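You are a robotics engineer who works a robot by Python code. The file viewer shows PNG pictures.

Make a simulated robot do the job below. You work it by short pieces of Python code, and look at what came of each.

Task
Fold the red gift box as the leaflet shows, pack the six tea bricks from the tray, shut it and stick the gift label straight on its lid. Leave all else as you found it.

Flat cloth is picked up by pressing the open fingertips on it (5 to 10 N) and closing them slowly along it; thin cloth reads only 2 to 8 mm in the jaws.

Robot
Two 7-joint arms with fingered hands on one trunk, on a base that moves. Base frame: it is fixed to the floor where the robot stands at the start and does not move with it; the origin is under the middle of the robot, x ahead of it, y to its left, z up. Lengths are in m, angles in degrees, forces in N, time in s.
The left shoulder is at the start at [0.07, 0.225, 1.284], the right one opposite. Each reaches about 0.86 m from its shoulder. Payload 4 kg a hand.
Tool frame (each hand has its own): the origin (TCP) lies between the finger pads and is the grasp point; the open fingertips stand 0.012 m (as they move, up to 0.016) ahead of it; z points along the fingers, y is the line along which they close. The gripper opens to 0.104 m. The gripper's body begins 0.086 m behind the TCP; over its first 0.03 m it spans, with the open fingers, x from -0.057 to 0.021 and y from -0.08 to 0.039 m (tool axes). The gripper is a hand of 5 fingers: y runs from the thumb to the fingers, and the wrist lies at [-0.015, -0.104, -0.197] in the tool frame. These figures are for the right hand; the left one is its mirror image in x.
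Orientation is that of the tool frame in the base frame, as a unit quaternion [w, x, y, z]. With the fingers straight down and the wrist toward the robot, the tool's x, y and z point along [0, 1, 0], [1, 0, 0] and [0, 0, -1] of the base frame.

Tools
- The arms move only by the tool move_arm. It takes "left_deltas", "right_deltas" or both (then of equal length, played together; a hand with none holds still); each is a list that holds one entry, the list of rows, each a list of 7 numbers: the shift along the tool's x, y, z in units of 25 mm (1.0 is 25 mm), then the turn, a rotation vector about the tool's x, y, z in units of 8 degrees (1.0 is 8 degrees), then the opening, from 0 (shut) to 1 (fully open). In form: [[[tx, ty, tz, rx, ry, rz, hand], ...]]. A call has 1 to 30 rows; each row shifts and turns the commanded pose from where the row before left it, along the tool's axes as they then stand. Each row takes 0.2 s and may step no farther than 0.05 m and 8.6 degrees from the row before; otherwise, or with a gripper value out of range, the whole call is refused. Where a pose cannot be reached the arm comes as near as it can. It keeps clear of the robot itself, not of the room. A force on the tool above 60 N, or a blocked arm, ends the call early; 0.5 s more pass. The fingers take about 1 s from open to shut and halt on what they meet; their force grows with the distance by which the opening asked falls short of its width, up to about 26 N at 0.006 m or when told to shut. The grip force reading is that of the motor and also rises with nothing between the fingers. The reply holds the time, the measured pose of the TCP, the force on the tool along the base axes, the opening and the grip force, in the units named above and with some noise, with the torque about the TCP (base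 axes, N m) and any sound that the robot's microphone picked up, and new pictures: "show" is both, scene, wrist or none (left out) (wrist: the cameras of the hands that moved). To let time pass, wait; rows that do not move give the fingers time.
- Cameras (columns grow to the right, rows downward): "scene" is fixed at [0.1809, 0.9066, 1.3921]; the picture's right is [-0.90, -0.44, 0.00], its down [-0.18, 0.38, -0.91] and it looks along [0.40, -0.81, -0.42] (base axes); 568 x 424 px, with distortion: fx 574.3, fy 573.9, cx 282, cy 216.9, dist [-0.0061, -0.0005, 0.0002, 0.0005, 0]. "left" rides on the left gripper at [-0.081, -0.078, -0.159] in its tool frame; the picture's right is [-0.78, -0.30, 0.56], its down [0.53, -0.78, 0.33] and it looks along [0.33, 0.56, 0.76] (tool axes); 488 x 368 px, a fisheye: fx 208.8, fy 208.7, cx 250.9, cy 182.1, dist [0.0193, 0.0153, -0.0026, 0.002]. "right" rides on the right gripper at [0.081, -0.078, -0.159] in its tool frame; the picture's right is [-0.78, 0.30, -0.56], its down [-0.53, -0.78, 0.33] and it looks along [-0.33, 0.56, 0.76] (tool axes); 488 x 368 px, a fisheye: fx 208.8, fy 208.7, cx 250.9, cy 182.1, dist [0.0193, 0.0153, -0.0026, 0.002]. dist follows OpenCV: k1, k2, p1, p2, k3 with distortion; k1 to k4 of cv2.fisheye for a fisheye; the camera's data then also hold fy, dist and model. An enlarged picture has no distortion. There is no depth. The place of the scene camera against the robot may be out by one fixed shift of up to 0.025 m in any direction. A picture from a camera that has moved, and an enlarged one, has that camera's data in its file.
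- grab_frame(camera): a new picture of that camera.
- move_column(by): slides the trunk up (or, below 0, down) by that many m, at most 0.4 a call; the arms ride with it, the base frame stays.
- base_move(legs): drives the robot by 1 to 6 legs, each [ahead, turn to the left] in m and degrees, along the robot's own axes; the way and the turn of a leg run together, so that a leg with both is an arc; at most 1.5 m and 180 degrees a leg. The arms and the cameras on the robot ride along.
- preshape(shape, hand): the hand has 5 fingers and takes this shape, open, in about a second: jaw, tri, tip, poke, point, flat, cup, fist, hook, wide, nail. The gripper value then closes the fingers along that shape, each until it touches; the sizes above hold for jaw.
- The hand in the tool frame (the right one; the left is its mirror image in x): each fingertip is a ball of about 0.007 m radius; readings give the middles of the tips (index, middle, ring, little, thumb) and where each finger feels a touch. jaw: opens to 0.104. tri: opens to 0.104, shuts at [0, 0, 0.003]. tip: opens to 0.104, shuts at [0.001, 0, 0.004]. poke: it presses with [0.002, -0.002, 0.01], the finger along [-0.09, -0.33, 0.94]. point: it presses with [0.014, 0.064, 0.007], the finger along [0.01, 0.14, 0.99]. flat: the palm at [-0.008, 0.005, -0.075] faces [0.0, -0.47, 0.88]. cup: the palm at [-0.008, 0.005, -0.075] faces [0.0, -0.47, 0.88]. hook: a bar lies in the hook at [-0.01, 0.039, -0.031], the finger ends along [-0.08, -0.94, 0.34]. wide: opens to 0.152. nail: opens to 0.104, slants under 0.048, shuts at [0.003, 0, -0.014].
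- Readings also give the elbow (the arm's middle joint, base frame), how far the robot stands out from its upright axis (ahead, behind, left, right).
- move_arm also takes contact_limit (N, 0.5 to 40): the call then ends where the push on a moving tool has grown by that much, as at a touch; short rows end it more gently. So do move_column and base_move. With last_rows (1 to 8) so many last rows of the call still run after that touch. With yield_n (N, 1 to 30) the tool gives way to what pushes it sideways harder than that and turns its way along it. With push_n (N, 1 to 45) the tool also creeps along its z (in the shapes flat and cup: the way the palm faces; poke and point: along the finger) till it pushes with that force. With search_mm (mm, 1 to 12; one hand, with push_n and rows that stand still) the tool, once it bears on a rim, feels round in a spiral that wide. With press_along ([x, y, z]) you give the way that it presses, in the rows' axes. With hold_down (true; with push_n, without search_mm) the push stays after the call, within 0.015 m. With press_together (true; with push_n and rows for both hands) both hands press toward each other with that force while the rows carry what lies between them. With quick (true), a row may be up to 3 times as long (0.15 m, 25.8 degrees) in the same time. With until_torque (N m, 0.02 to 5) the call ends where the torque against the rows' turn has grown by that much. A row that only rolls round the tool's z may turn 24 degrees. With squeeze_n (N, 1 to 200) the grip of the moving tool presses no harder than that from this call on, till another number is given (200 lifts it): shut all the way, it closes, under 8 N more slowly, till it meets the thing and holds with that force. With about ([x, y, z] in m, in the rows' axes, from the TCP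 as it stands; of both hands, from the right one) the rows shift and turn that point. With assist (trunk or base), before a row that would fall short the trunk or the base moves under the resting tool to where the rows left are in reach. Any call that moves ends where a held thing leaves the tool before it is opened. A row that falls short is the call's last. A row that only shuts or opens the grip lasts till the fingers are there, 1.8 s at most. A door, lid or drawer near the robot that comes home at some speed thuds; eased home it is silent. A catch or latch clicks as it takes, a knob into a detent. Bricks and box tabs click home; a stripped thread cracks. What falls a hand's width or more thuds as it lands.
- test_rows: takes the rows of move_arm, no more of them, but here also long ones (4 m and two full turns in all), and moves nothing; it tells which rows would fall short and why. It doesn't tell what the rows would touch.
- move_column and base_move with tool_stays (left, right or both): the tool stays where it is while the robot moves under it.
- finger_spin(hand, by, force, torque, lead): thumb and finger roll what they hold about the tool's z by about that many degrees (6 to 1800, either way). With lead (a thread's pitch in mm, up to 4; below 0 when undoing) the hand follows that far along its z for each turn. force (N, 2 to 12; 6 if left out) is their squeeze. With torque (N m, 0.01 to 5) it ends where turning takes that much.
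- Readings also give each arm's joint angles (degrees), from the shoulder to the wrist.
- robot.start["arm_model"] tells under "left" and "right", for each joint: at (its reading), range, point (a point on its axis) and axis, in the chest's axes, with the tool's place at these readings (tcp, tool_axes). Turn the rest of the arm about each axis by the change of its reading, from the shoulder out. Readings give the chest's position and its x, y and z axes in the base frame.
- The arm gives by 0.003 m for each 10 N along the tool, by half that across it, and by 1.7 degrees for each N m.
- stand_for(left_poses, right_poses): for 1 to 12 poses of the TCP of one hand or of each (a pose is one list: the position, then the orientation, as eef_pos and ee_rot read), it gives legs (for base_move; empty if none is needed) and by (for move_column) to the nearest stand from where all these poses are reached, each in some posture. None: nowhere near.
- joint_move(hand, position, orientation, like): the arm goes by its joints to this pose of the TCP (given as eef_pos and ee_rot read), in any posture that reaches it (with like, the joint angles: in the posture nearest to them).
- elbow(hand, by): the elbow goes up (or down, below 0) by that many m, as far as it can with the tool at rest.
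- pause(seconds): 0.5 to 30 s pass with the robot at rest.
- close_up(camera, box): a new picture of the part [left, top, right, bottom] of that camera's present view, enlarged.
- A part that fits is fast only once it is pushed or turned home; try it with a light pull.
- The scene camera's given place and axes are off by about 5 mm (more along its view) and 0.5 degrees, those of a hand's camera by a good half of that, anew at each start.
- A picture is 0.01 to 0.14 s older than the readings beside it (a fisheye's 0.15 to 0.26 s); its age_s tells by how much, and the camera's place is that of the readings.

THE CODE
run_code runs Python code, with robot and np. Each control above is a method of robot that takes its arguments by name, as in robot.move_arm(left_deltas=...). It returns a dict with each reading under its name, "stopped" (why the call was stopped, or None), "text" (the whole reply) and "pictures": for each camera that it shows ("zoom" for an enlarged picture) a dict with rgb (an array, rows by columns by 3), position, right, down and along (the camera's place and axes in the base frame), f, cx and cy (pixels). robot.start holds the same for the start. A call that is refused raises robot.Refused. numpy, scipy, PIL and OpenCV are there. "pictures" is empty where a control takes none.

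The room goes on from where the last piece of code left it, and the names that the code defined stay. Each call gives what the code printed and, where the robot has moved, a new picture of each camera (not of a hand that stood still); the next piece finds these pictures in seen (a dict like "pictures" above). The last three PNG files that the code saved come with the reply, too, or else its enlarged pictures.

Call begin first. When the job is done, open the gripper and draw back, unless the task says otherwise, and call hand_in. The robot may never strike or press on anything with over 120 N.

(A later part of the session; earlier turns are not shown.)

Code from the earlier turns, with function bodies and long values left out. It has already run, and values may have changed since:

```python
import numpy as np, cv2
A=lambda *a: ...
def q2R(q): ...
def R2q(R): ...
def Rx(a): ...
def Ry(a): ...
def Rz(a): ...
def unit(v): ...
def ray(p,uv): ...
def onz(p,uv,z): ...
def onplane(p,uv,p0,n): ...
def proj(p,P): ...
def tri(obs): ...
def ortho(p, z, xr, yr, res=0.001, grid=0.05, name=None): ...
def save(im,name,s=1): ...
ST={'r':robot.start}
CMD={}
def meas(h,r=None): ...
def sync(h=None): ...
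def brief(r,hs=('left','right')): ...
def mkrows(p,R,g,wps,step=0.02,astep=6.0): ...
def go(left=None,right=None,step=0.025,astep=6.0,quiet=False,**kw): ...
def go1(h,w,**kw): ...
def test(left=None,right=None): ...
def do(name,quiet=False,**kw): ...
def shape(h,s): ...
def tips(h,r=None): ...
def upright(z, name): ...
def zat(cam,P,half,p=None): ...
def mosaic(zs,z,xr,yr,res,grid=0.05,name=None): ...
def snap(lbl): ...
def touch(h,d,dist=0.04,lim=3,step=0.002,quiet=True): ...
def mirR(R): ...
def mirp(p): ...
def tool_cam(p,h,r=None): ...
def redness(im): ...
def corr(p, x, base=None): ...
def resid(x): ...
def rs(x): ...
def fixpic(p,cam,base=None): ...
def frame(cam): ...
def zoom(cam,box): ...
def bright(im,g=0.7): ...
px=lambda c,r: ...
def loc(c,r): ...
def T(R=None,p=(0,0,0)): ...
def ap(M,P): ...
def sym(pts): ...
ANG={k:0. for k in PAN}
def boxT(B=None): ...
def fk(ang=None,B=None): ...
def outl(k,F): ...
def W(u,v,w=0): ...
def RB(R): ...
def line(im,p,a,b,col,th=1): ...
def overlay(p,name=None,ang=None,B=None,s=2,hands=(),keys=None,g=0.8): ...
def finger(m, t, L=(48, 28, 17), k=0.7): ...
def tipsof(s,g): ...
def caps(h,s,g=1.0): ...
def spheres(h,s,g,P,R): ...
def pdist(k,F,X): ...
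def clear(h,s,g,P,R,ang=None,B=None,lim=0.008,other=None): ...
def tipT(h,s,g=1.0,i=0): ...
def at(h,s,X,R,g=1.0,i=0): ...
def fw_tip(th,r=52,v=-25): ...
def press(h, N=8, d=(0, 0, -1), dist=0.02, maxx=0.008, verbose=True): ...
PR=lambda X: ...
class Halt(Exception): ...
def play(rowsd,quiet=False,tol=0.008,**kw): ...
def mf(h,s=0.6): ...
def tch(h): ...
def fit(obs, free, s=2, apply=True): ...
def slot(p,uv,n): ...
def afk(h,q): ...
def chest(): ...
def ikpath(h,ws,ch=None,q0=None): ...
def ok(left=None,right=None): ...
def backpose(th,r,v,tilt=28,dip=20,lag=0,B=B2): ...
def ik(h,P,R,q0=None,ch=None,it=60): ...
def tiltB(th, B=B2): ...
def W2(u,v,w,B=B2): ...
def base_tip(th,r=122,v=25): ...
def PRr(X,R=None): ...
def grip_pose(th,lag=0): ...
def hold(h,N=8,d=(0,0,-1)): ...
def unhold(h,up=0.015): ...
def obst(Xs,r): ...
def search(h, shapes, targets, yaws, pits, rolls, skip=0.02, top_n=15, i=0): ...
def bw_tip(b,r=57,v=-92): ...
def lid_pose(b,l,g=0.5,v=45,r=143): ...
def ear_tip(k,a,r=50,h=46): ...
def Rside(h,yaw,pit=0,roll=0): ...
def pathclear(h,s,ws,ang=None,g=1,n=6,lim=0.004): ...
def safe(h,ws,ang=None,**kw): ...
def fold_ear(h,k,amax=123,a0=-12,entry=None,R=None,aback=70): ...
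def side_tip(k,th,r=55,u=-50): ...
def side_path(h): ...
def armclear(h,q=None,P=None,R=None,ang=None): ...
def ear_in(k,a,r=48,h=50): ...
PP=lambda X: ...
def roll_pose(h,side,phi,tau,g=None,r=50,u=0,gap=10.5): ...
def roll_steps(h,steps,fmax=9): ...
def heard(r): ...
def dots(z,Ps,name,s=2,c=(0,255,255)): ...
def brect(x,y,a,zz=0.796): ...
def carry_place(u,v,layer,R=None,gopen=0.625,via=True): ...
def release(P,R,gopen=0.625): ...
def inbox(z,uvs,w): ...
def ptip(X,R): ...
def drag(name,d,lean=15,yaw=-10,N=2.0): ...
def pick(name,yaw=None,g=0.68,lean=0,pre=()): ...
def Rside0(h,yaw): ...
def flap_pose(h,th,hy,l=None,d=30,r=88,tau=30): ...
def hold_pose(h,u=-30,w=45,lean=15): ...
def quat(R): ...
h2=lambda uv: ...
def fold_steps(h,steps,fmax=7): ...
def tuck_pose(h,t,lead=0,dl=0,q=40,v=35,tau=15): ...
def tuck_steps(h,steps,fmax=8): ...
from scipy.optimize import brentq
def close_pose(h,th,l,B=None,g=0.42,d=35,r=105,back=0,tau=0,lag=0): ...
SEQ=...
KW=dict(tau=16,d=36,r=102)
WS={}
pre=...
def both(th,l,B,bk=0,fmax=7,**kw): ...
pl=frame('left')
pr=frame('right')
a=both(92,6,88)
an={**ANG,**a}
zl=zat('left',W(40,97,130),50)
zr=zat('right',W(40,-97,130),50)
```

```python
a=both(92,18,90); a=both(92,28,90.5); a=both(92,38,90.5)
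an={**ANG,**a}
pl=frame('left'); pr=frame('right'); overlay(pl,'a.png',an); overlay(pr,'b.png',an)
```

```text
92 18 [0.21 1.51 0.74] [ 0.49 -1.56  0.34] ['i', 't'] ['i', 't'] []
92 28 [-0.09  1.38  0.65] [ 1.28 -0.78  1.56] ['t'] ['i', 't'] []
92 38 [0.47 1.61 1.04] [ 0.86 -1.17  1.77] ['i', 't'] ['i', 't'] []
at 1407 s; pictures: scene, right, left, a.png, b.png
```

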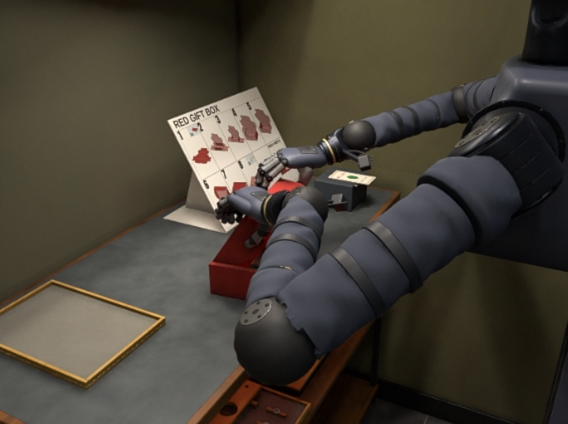

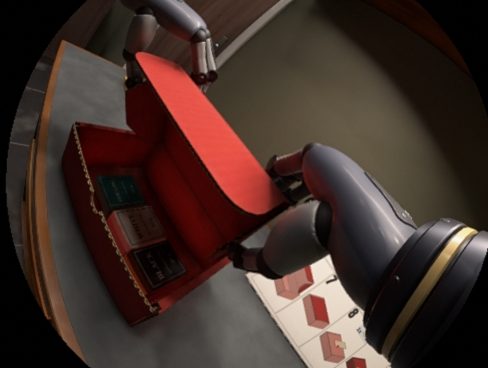

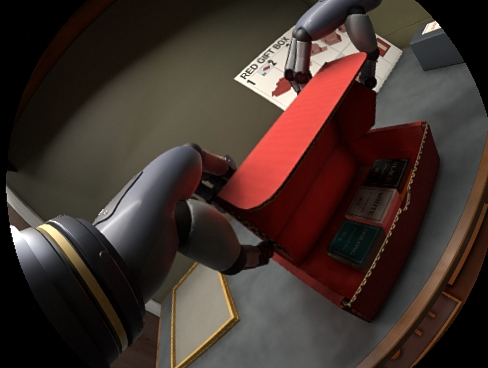

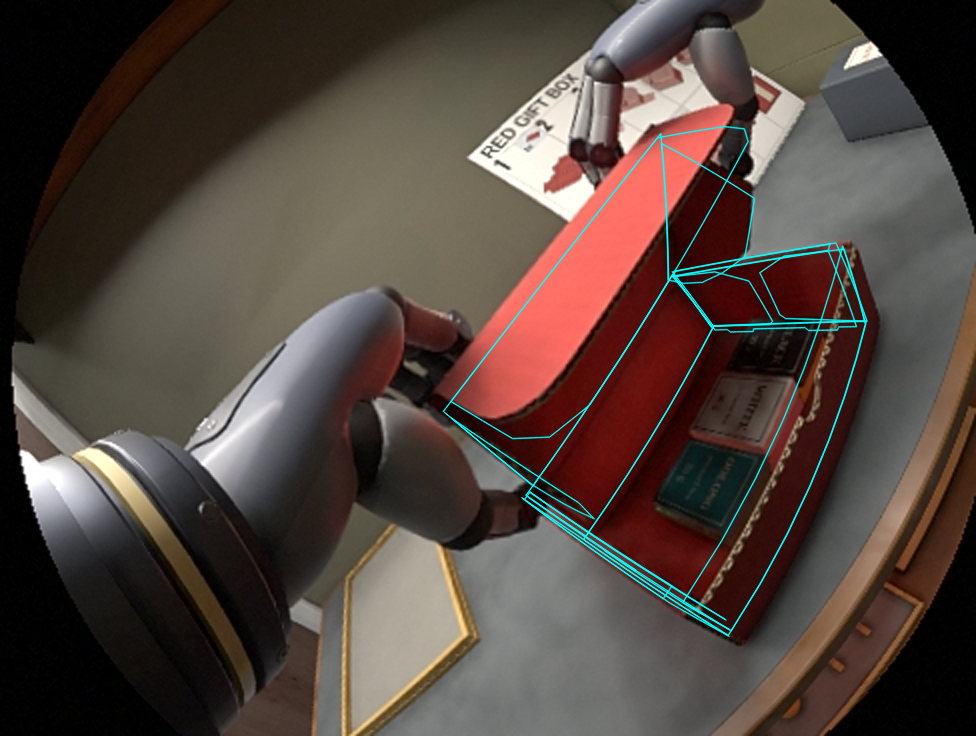

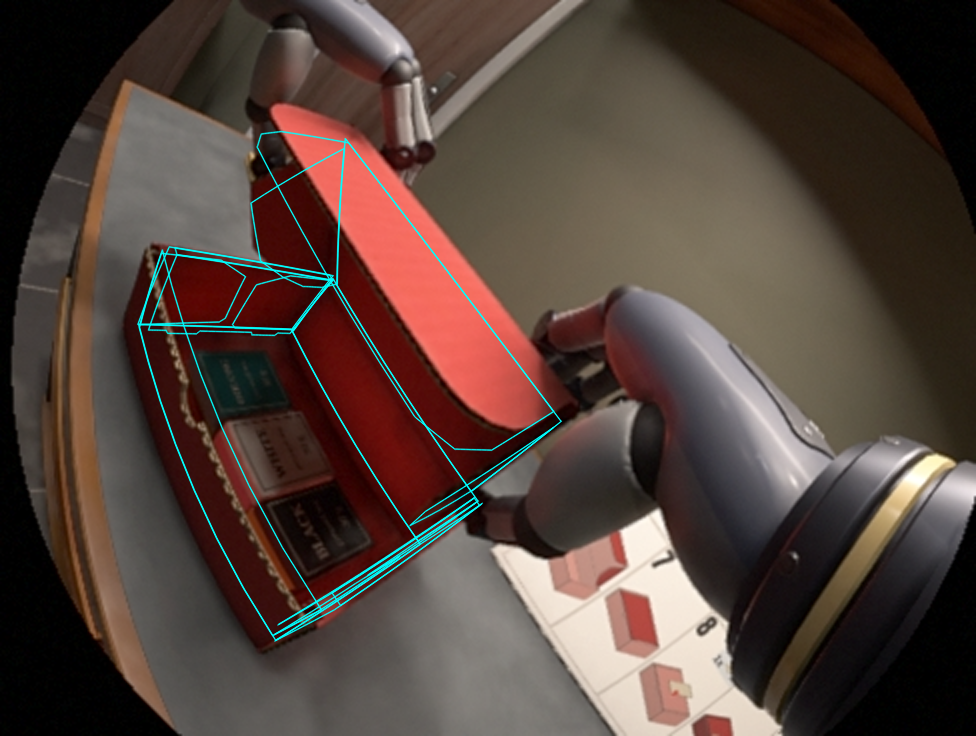

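```python
ANG.update(fL=90,fR=92,lid=32,B=90.5)
obs=[(pl,(739,642),'SL',(0,72)),(pl,(879,319),'base',(-71.5,-108.5)),(pl,(854,245),'F',(67.5,105.5)),(pl,(433,395),'lid',(139,97)),(pl,(662,123),'lid',(139,-97)),(pl,(752,179),'fR',(59,112)),(pl,(640,270),'tuck',(62,-72),(62,72)),
(pr,(262,652),'SR',(0,-72)),(pr,(124,322),'base',(-71.5,108.5)),(pr,(149,247),'F',(67.5,-105.5)),(pr,(577,407),'lid',(139,-97)),(pr,(348,127),'lid',(139,97)),(pr,(251,184),'fL',(59,-112)),(pr,(370,275),'tuck',(62,-72),(62,72))]
fit(obs,['x','y','yaw','lid','tuck','F'])
overlay(pl,'a.png')
Li=np.linalg.inv(fk(ANG)['lid'])
for h in ('left','right'):
    P,R=meas(h); tp=ST['r'][h+'_fingertips']; print(h,[np.round(ap(Li,P+R@A(*tp[i]))*1000,1) for i in (0,4)])
z1=zat('left',W(35,-99,75),30); z2=zat('right',W(35,99,75),30); save(bright(z1['rgb'],0.5),'b.png',1.5); save(bright(z2['rgb'],0.5),'c.png',1.5)
```

```text
fit {'lid': 33.0, 'tuck': 66.0, 'F': 86.8} [ 0.6929 -0.0282] {'yaw': 7.637} res [ 2.2  0.4  0.2  0.4  0.  -1.2 -1.1  1.7 -4.9 -0.3  0.4  1.1  1.2 -0.6 -0.8  0.   1.5  0.   0.6 -0.7  1.7  2.3  0.6 -0.2  0.4 -1.2]
left [array([96.4, 66.1, -7.8]), array([ 91.8, 103.7,  38. ])]
right [array([ 98.4, -66.4,  -8.8]), array([  93.2, -103.3,   37.3])]
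at 1407 s; pictures: a.png, b.png, c.png
```

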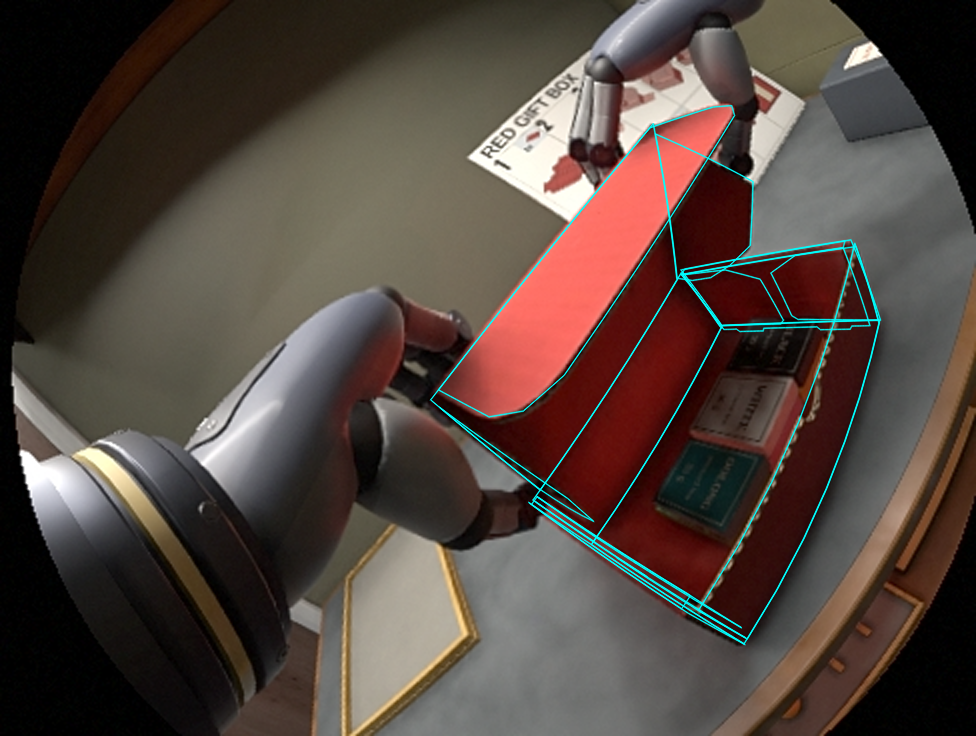

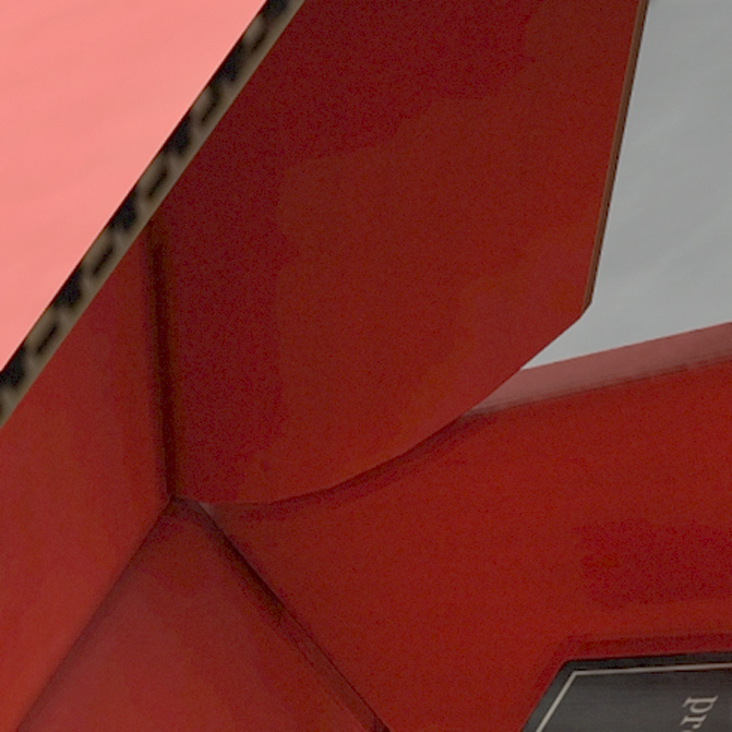

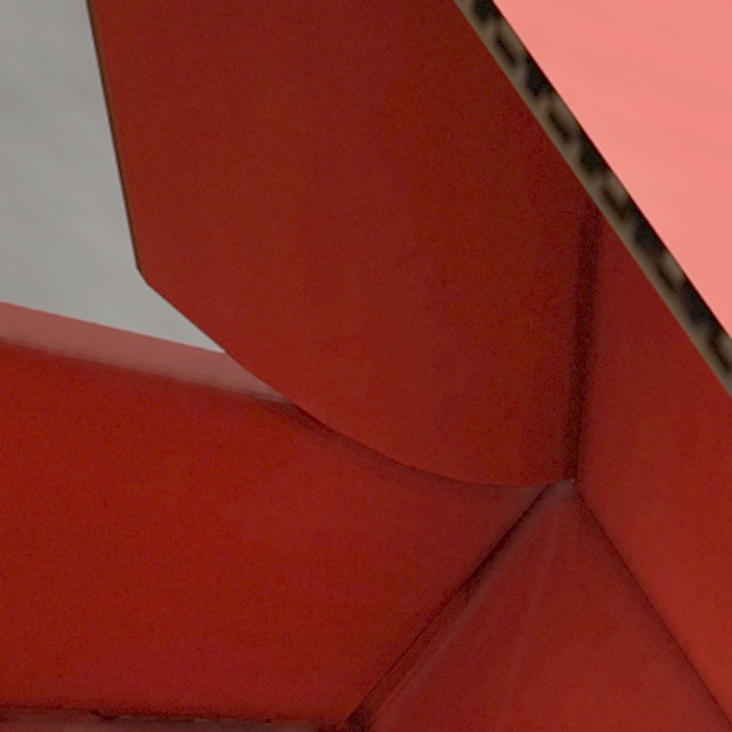

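```python
KW.update(r=92,d=37.5)
a=both(92.5,42,90.5,r=91); a=both(92,50,90.5,r=90); a=both(91,57,90.5,r=90)
an={**ANG,**a}
pl=frame('left'); pr=frame('right'); overlay(pl,'a.png',an); overlay(pr,'b.png',an)
```

```text
92.5 42 [-0.19  1.84  1.11] [ 0.71 -0.84  1.01] ['i', 't'] ['i', 't'] []
92 50 [0.31 1.45 0.78] [ 0.04 -0.92  0.86] ['i', 't'] ['i', 't'] []
91 57 [0.63 1.42 0.86] [ 0.14 -0.86  1.08] ['i', 't'] ['i', 't'] []
at 1412 s; pictures: scene, right, left, a.png, b.png
```

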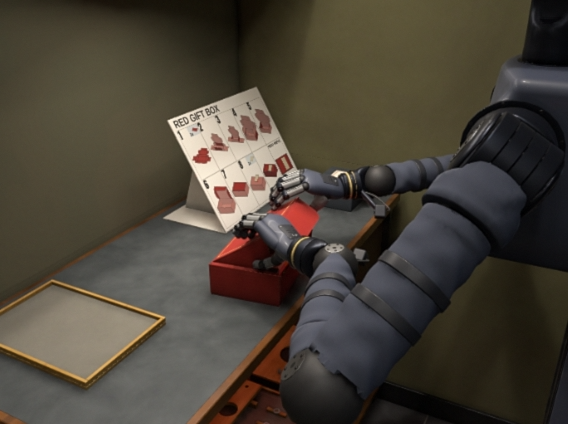

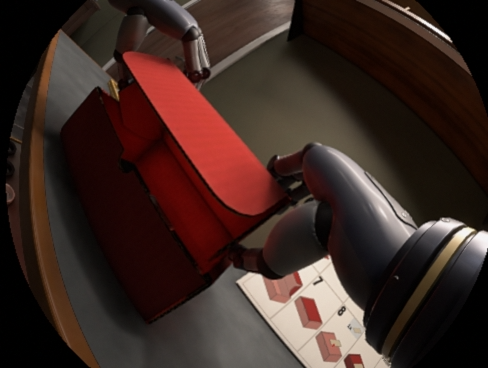

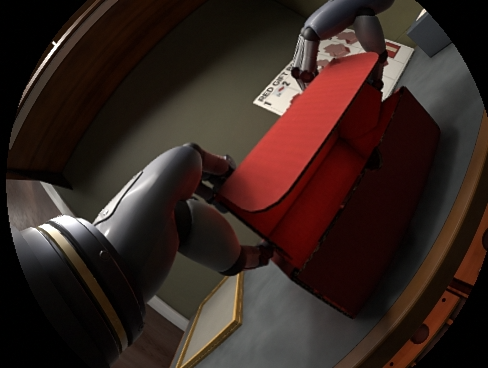

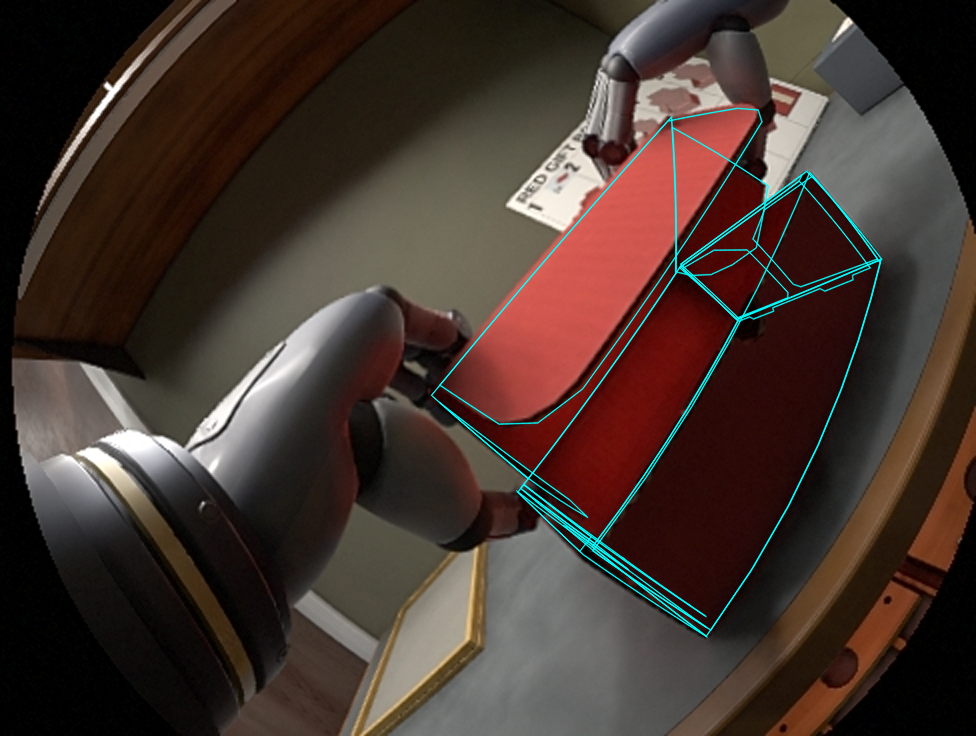

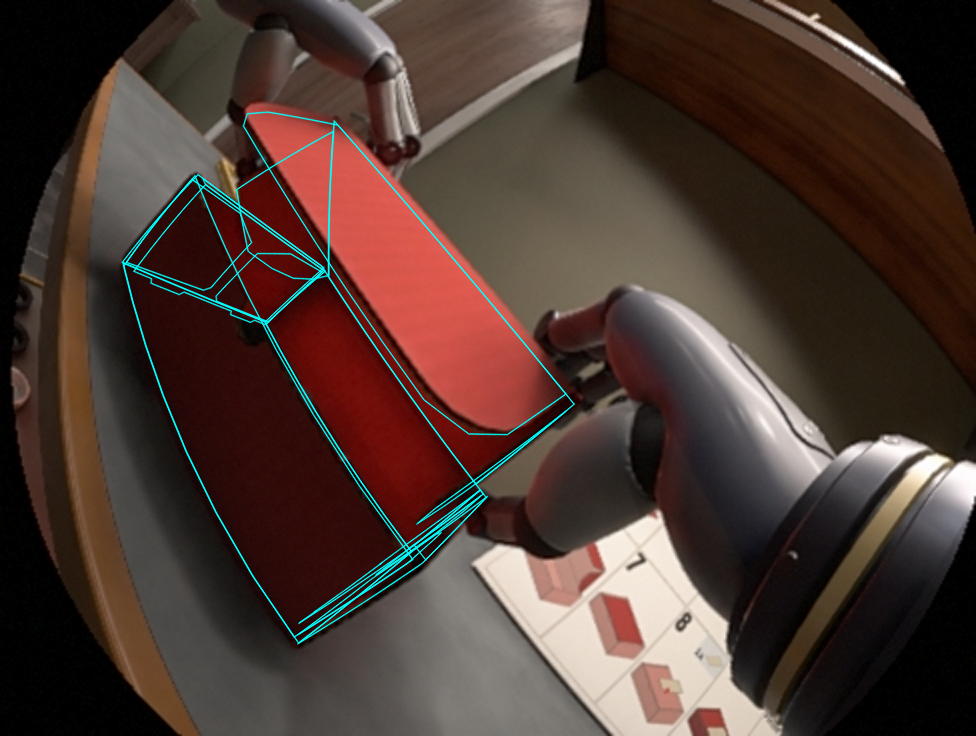

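```python
a=both(81,57,90.5,r=90)
ANG.update(lid=56,fL=87,fR=87,B=90.5,tuck=66)
def corner_pose(t,l,q=37,rf=113,v=-22,nf=-8,h='right'):
    a={'tuck':t,'lid':l}; F_=fk({**ANG,**a})
    Xt=ap(F_['tuck'],A(q,v,-8)/1000); Xf=ap(F_['lid'],A(rf,v,nf)/1000)
    y=unit(Xf-Xt); s=np.linalg.norm(Xf-Xt); x=boxT()[:3,1]; R=np.stack([x,y,np.cross(x,y)],1)
    g=brentq(lambda g:(at(h,'jaw',Xt,R,g,i=4)-at(h,'jaw',Xt,R,g,i=1))@y-s,0.05,1.0)
    P=at(h,'jaw',Xt,R,g,i=4)
    return (P,R,g),a
CS=[(56,56,37,113,-22,-11),(66,56),(80,56),(92,57),(101,59),(101,63),(101,68)]
wc=[]
for s_ in CS:
    w_,a=corner_pose(*s_); wc.append(w_); an={**ANG,**a}
    if s_[0]<66: an['tuck']=66
    print(s_,w_[0],round(w_[2],2),w_[1][:,2].round(2),clear('right','jaw',w_[2],w_[0],w_[1],an,lim=0.015),armclear('right',P=w_[0],R=w_[1],ang=an)[:6])
uh,vh=boxT()[:3,0],boxT()[:3,1]
P,R=CMD['right']
prer=[(P-vh*0.02+A(0,0,0.012),R,0.5),(P-vh*0.04+A(0,0,0.07),R,0.6),(wc[0][0]+A(0,0,0.06)-vh*0.03,wc[0][1],wc[0][2]),(wc[0][0]+A(0,0,0.025),wc[0][1],wc[0][2]),wc[0]]
print(pathclear('right','jaw',prer[1:],None,0.5),ok(right=prer+wc))
print(clear('right','jaw',wc[0][2],wc[0][0],wc[0][1],other=True) if False else '')
cl=CMD['left'][0]+CMD['left'][1]@A(-0.081,-0.078,-0.159)
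print([np.linalg.norm(w_[0]+w_[1]@A(0.081,-0.078,-0.159)-cl).round(3) for w_ in prer+wc[:2]])
```

```text
81 57 [ 0.32 -0.45  0.67] [0.12 0.3  0.8 ] ['i'] ['i'] []
(56, 56, 37, 113, -22, -11) [ 0.6472 -0.0565  0.9228] 0.5 [ 0.02  0.   -1.  ] {'lid': ('m2', 2), 'tuck': ('t2', 6)} ('tuck', 174, 'table', 230, 'obst', 151)
(66, 56) [ 0.6471 -0.0565  0.9184] 0.47 [ 0.09  0.01 -1.  ] {'lid': ('m2', -1), 'tuck': ('t2', 0)} ('tuck', 167, 'table', 206, 'obst', 133)
(80, 56) [ 0.6488 -0.0563  0.9144] 0.44 [ 0.23  0.03 -0.97] {'lid': ('m2', -1), 'tuck': ('t2', 0)} ('tuck', 166, 'table', 164, 'obst', 119)
(92, 57) [ 0.65   -0.0561  0.9094] 0.41 [ 0.37  0.05 -0.93] {'lid': ('m2', -1), 'tuck': ('t2', 0)} ('lid', 170, 'table', 168, 'obst', 157)
(101, 59) [ 0.6501 -0.0561  0.9035] 0.38 [ 0.48  0.06 -0.87] {'lid': ('m2', -1), 'tuck': ('t2', 0)} ('lid', 169, 'table', 189, 'obst', 198)
(101, 63) [ 0.6467 -0.0566  0.8952] 0.38 [ 0.54  0.07 -0.84] {'lid': ('m2', -1), 'tuck': ('t2', -1)} ('lid', 169, 'table', 195, 'obst', 221)
(101, 68) [ 0.6432 -0.0571  0.8845] 0.38 [ 0.61  0.08 -0.79] {'F': ('t2', 8), 'lid': ('m2', -1), 'tuck': ('t2', 0)} ('lid', 169, 'table', 189, 'obst', 248)
  near (3, np.float64(1.0), {'lid': ('m2', 2)})
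False True

[np.float64(0.241), np.float64(0.27), np.float64(0.252), np.float64(0.212), np.float64(0.19), np.float64(0.19), np.float64(0.177)]
at 1414 s; pictures: scene, right, left
```

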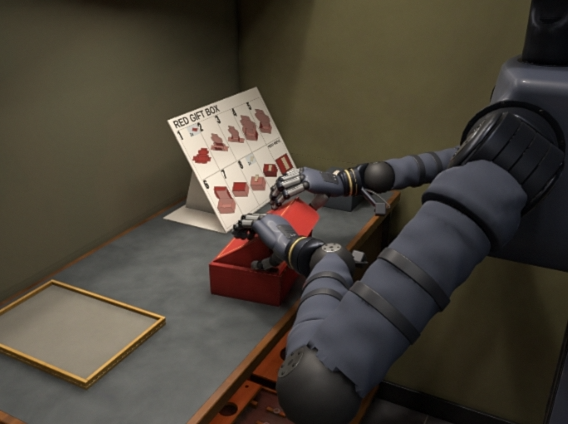

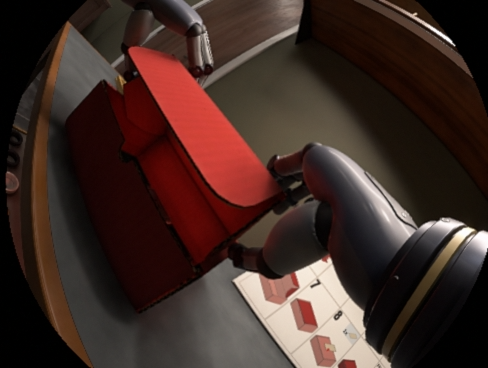

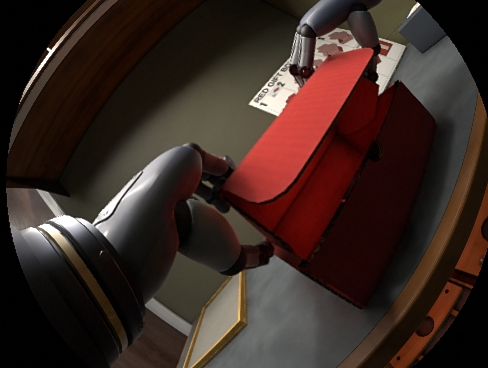

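```python
go1('right',prer[:1],step=0.008,quiet=True)
safe('right',prer[1:4]); print(mf('left'))
do('pause',quiet=True,seconds=0.5)
pr=frame('right'); overlay(pr,'a.png'); ps=zat('scene',W(0,0,80),70); overlay(ps,'b.png')
```

```text
[ 0.39 -0.38  0.46]
at 1420 s; pictures: scene, right, a.png, b.png
```

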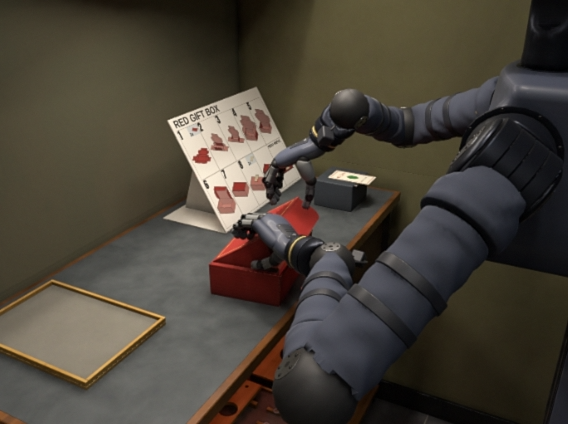

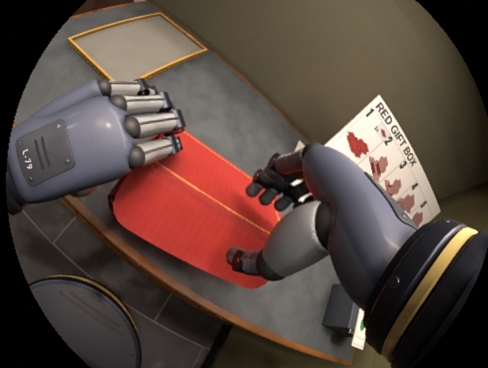

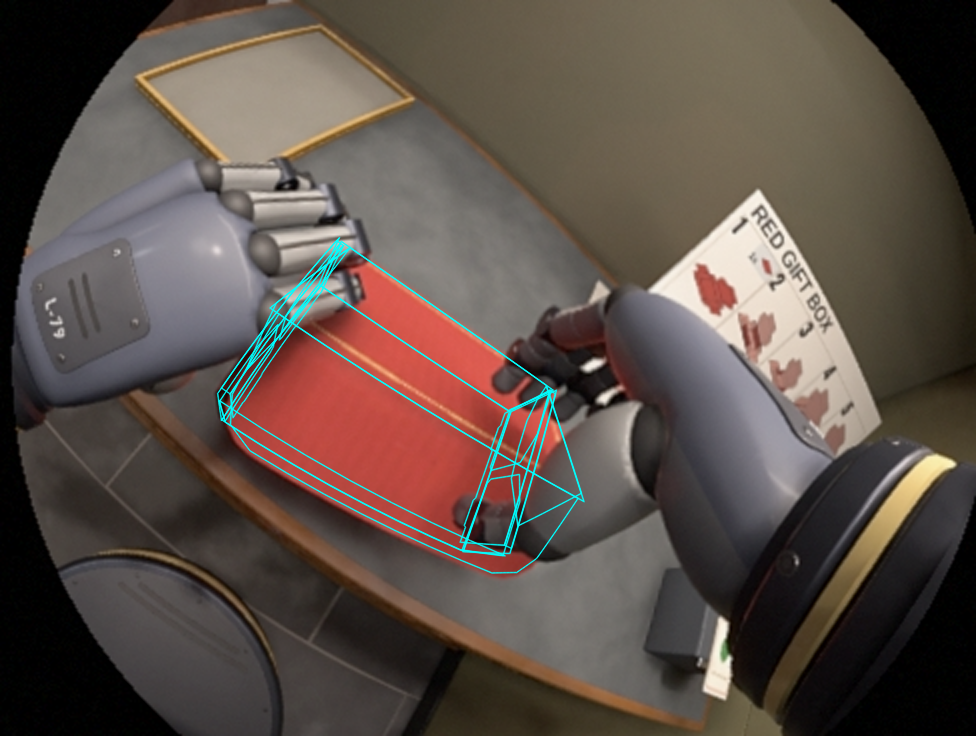

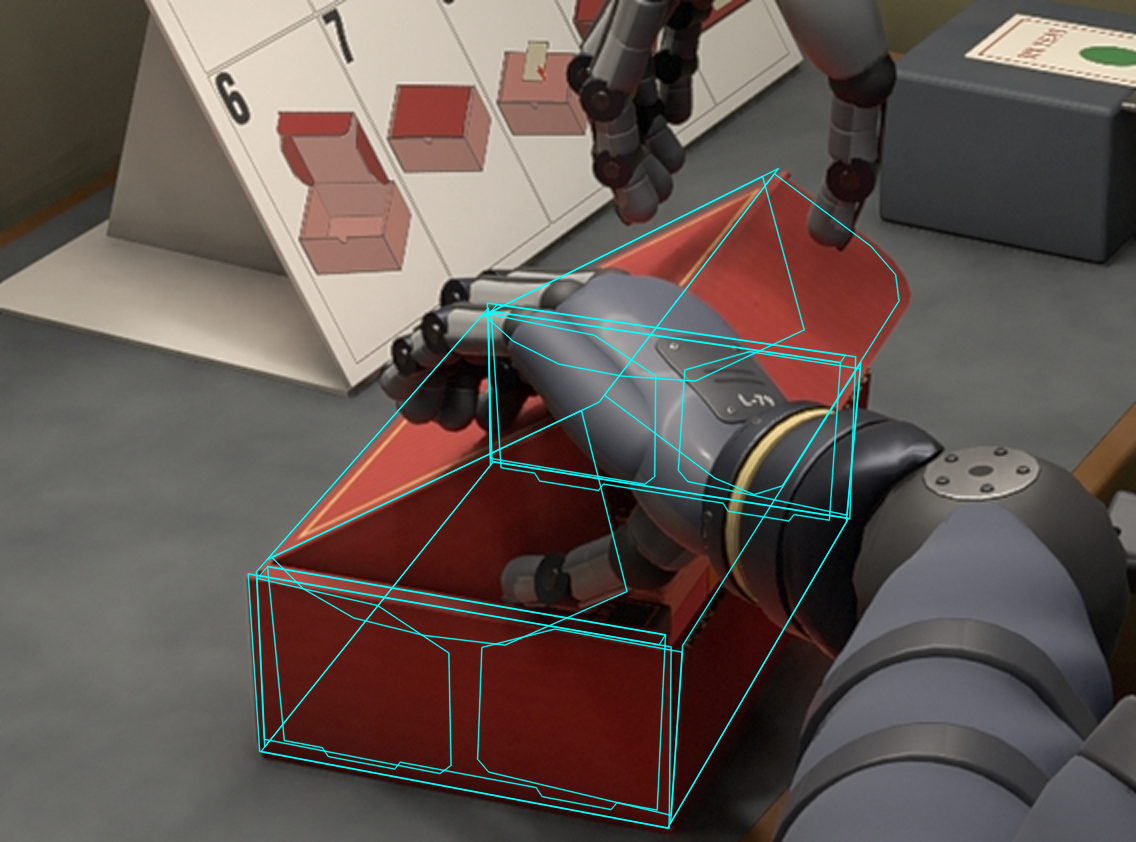

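```python
w0,a=corner_pose(57,56,nf=-8)
go1('right',wc[0],step=0.008,quiet=True); go1('right',w0,step=0.003,quiet=True); print(mf('right'),tch('right'))
P,R=CMD['left']
Rb=Rside('left',-90,-20,-5); Pb=W(87.5,-5,52)
print(clear('left','jaw',0.15,Pb,Rb,lim=0.03),armclear('left',P=Pb,R=Rb))
wl=[(P+vh*0.02+A(0,0,0.014),R,0.5),(P+vh*0.07+A(0,0,0.06),R,0.4),(W(70,150,150),Rside('left',-70,-20,0),0.15),(W(110,30,110),Rb,0.15),(Pb+uh*0.012,Rb,0.15)]
print(pathclear('left','jaw',wl[1:],None,0.42),ok(left=wl+[(Pb,Rb,0.15)]))
```

```text
[0.58 0.2  1.08] [None, [-0.0114, 0.031, 0.0119], None, None, None]
{'B': ('i2', 2), 'lid': ('i1', 2)} ('SL', 106, 'table', 159, 'obst', 146, array([0.55, 0.3 , 1.1 ]))
True True
at 1422 s; pictures: scene, right
```

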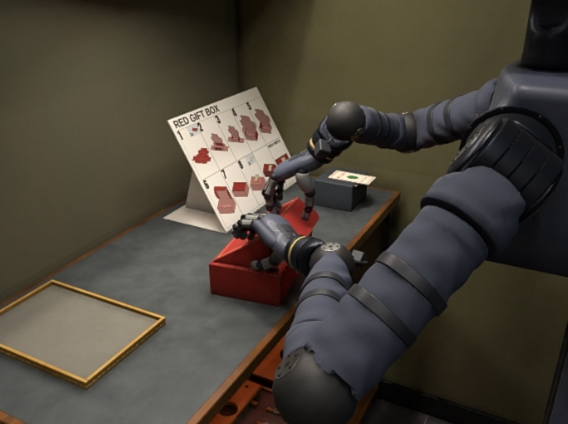

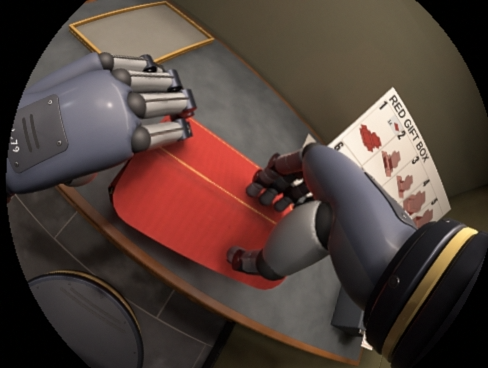

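```python
go1('left',wl[:1],step=0.008,quiet=True); safe('left',wl[1:3]); do('pause',quiet=True,seconds=0.5)
zl=zat('left',W(-40,60,80),70); overlay(zl,'a.png'); ps=zat('scene',W(0,0,80),70); overlay(ps,'c.png')
safe('left',wl[3:]); go1('left',(Pb,Rb,0.15),step=0.003,quiet=True); print(mf('left'),ST['r']['right_mean force'],tch('left'))
pl=frame('left'); overlay(pl,'b.png')
```

```text
[-0.08  0.26 -0.23] [0.33, -0.02, 0.19] None
at 1432 s; pictures: scene, left, a.png, c.png, b.png
```

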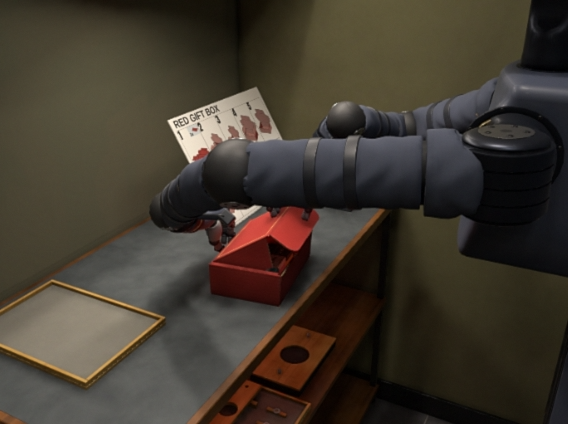

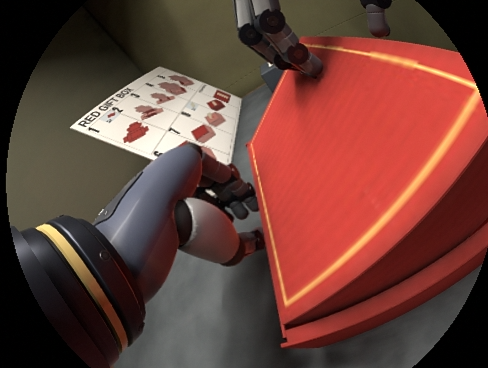

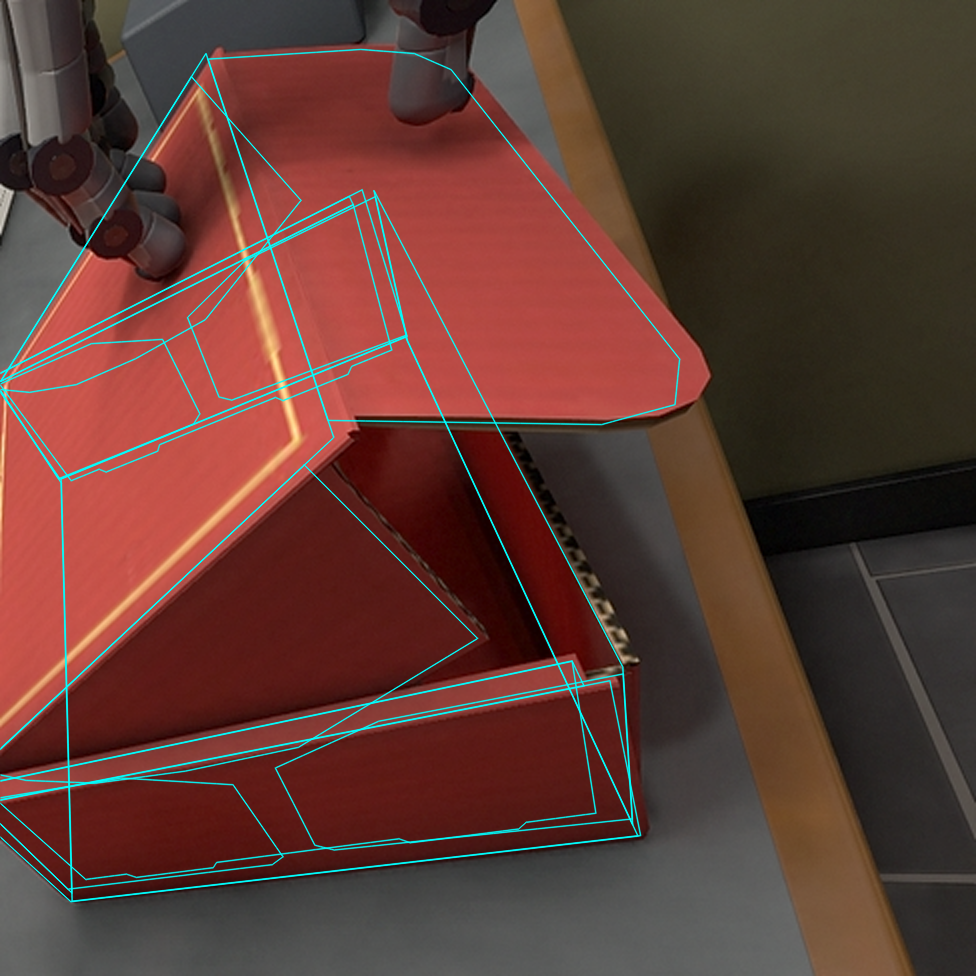

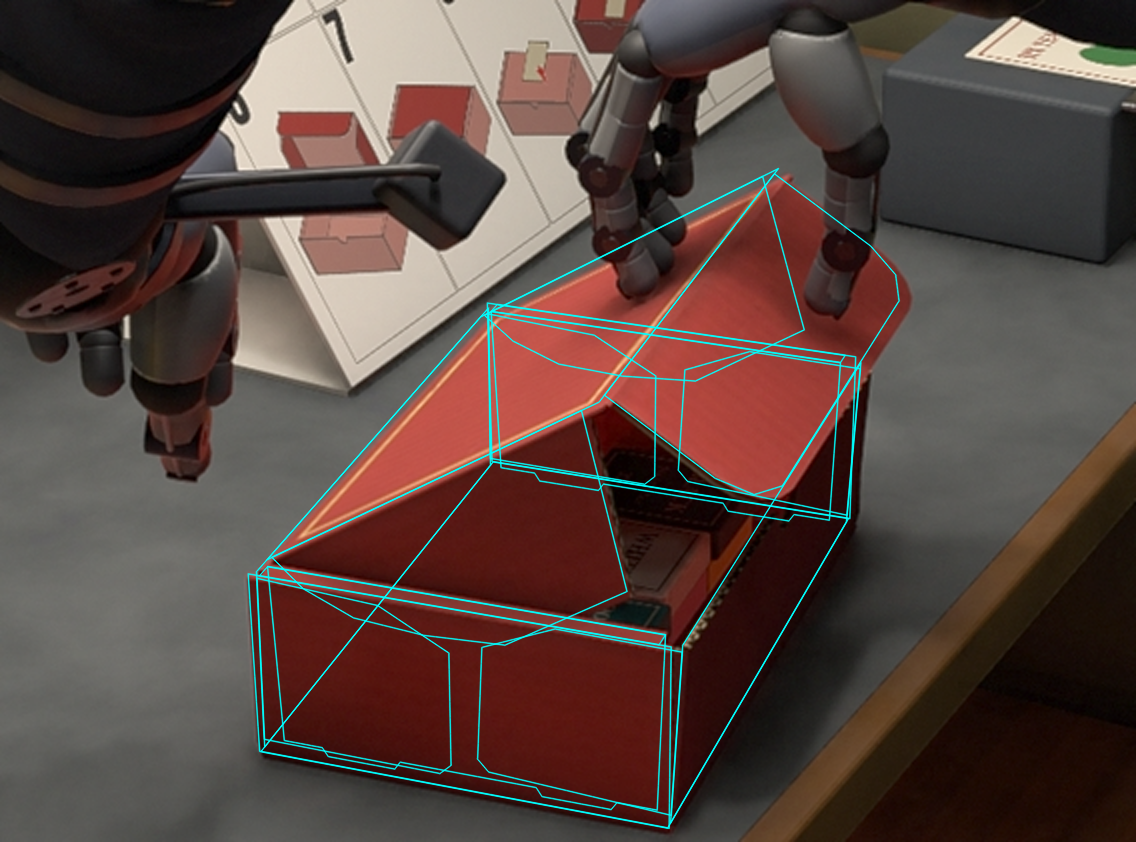

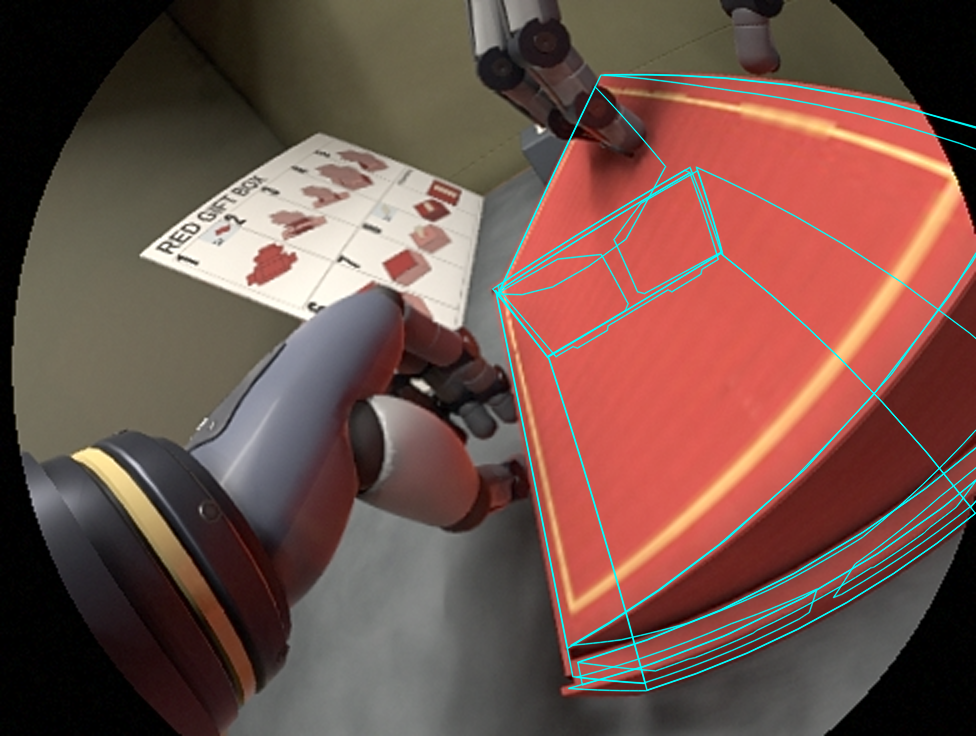

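```python
go1('left',(Pb-uh*0.003,Rb,0.15),step=0.002,quiet=True); print(mf('left'),tch('left'))
def cstep(*s_,fmax=9,**k):
    w_,a=corner_pose(*s_,**k); assert ok(right=[w_]); r=go1('right',w_,step=0.003,astep=2,quiet=True); hs=heard(r); f=mf('right'); r=ST['r']
    print(s_,f,r['left_mean force'],[k for k,t in zip('imrlt',tch('right') or []) if t],[k for k,t in zip('imrlt',tch('left') or []) if t],r['right_opening'],round(w_[2]*0.104,4),hs+heard(r)); assert np.linalg.norm(f)<fmax
    return a
for s_ in ((66,56),(80,56),(92,57),(100,58)): a=cstep(*s_)
ps=zat('scene',W(-40,40,80),50); overlay(ps,'a.png',{**ANG,**a}); save(bright(ps['rgb']),'b.png',2); pr=frame('right'); overlay(pr,'c.png',{**ANG,**a})
```

```text
[ 0.07  0.08 -0.8 ] [[-0.0142, 0.023, -0.0082], None, None, None, None]
(66, 56) [-0.92  0.1   0.67] [0.67, 0.17, 0.03] ['t'] ['i'] 0.0481 0.0484 []
(80, 56) [-0.64 -0.07  1.67] [0.1, -0.03, 0.62] ['t'] ['i'] 0.0455 0.0457 []
(92, 57) [-2.36 -0.39  1.96] [1.15, -0.02, 0.15] ['t'] ['i'] 0.0425 0.0426 []
(100, 58) [-2.73 -0.43  1.87] [1.74, 0.06, -0.01] ['t'] ['i'] 0.0403 0.0403 []
at 1440 s; pictures: scene, right, left, a.png, b.png, c.png
```

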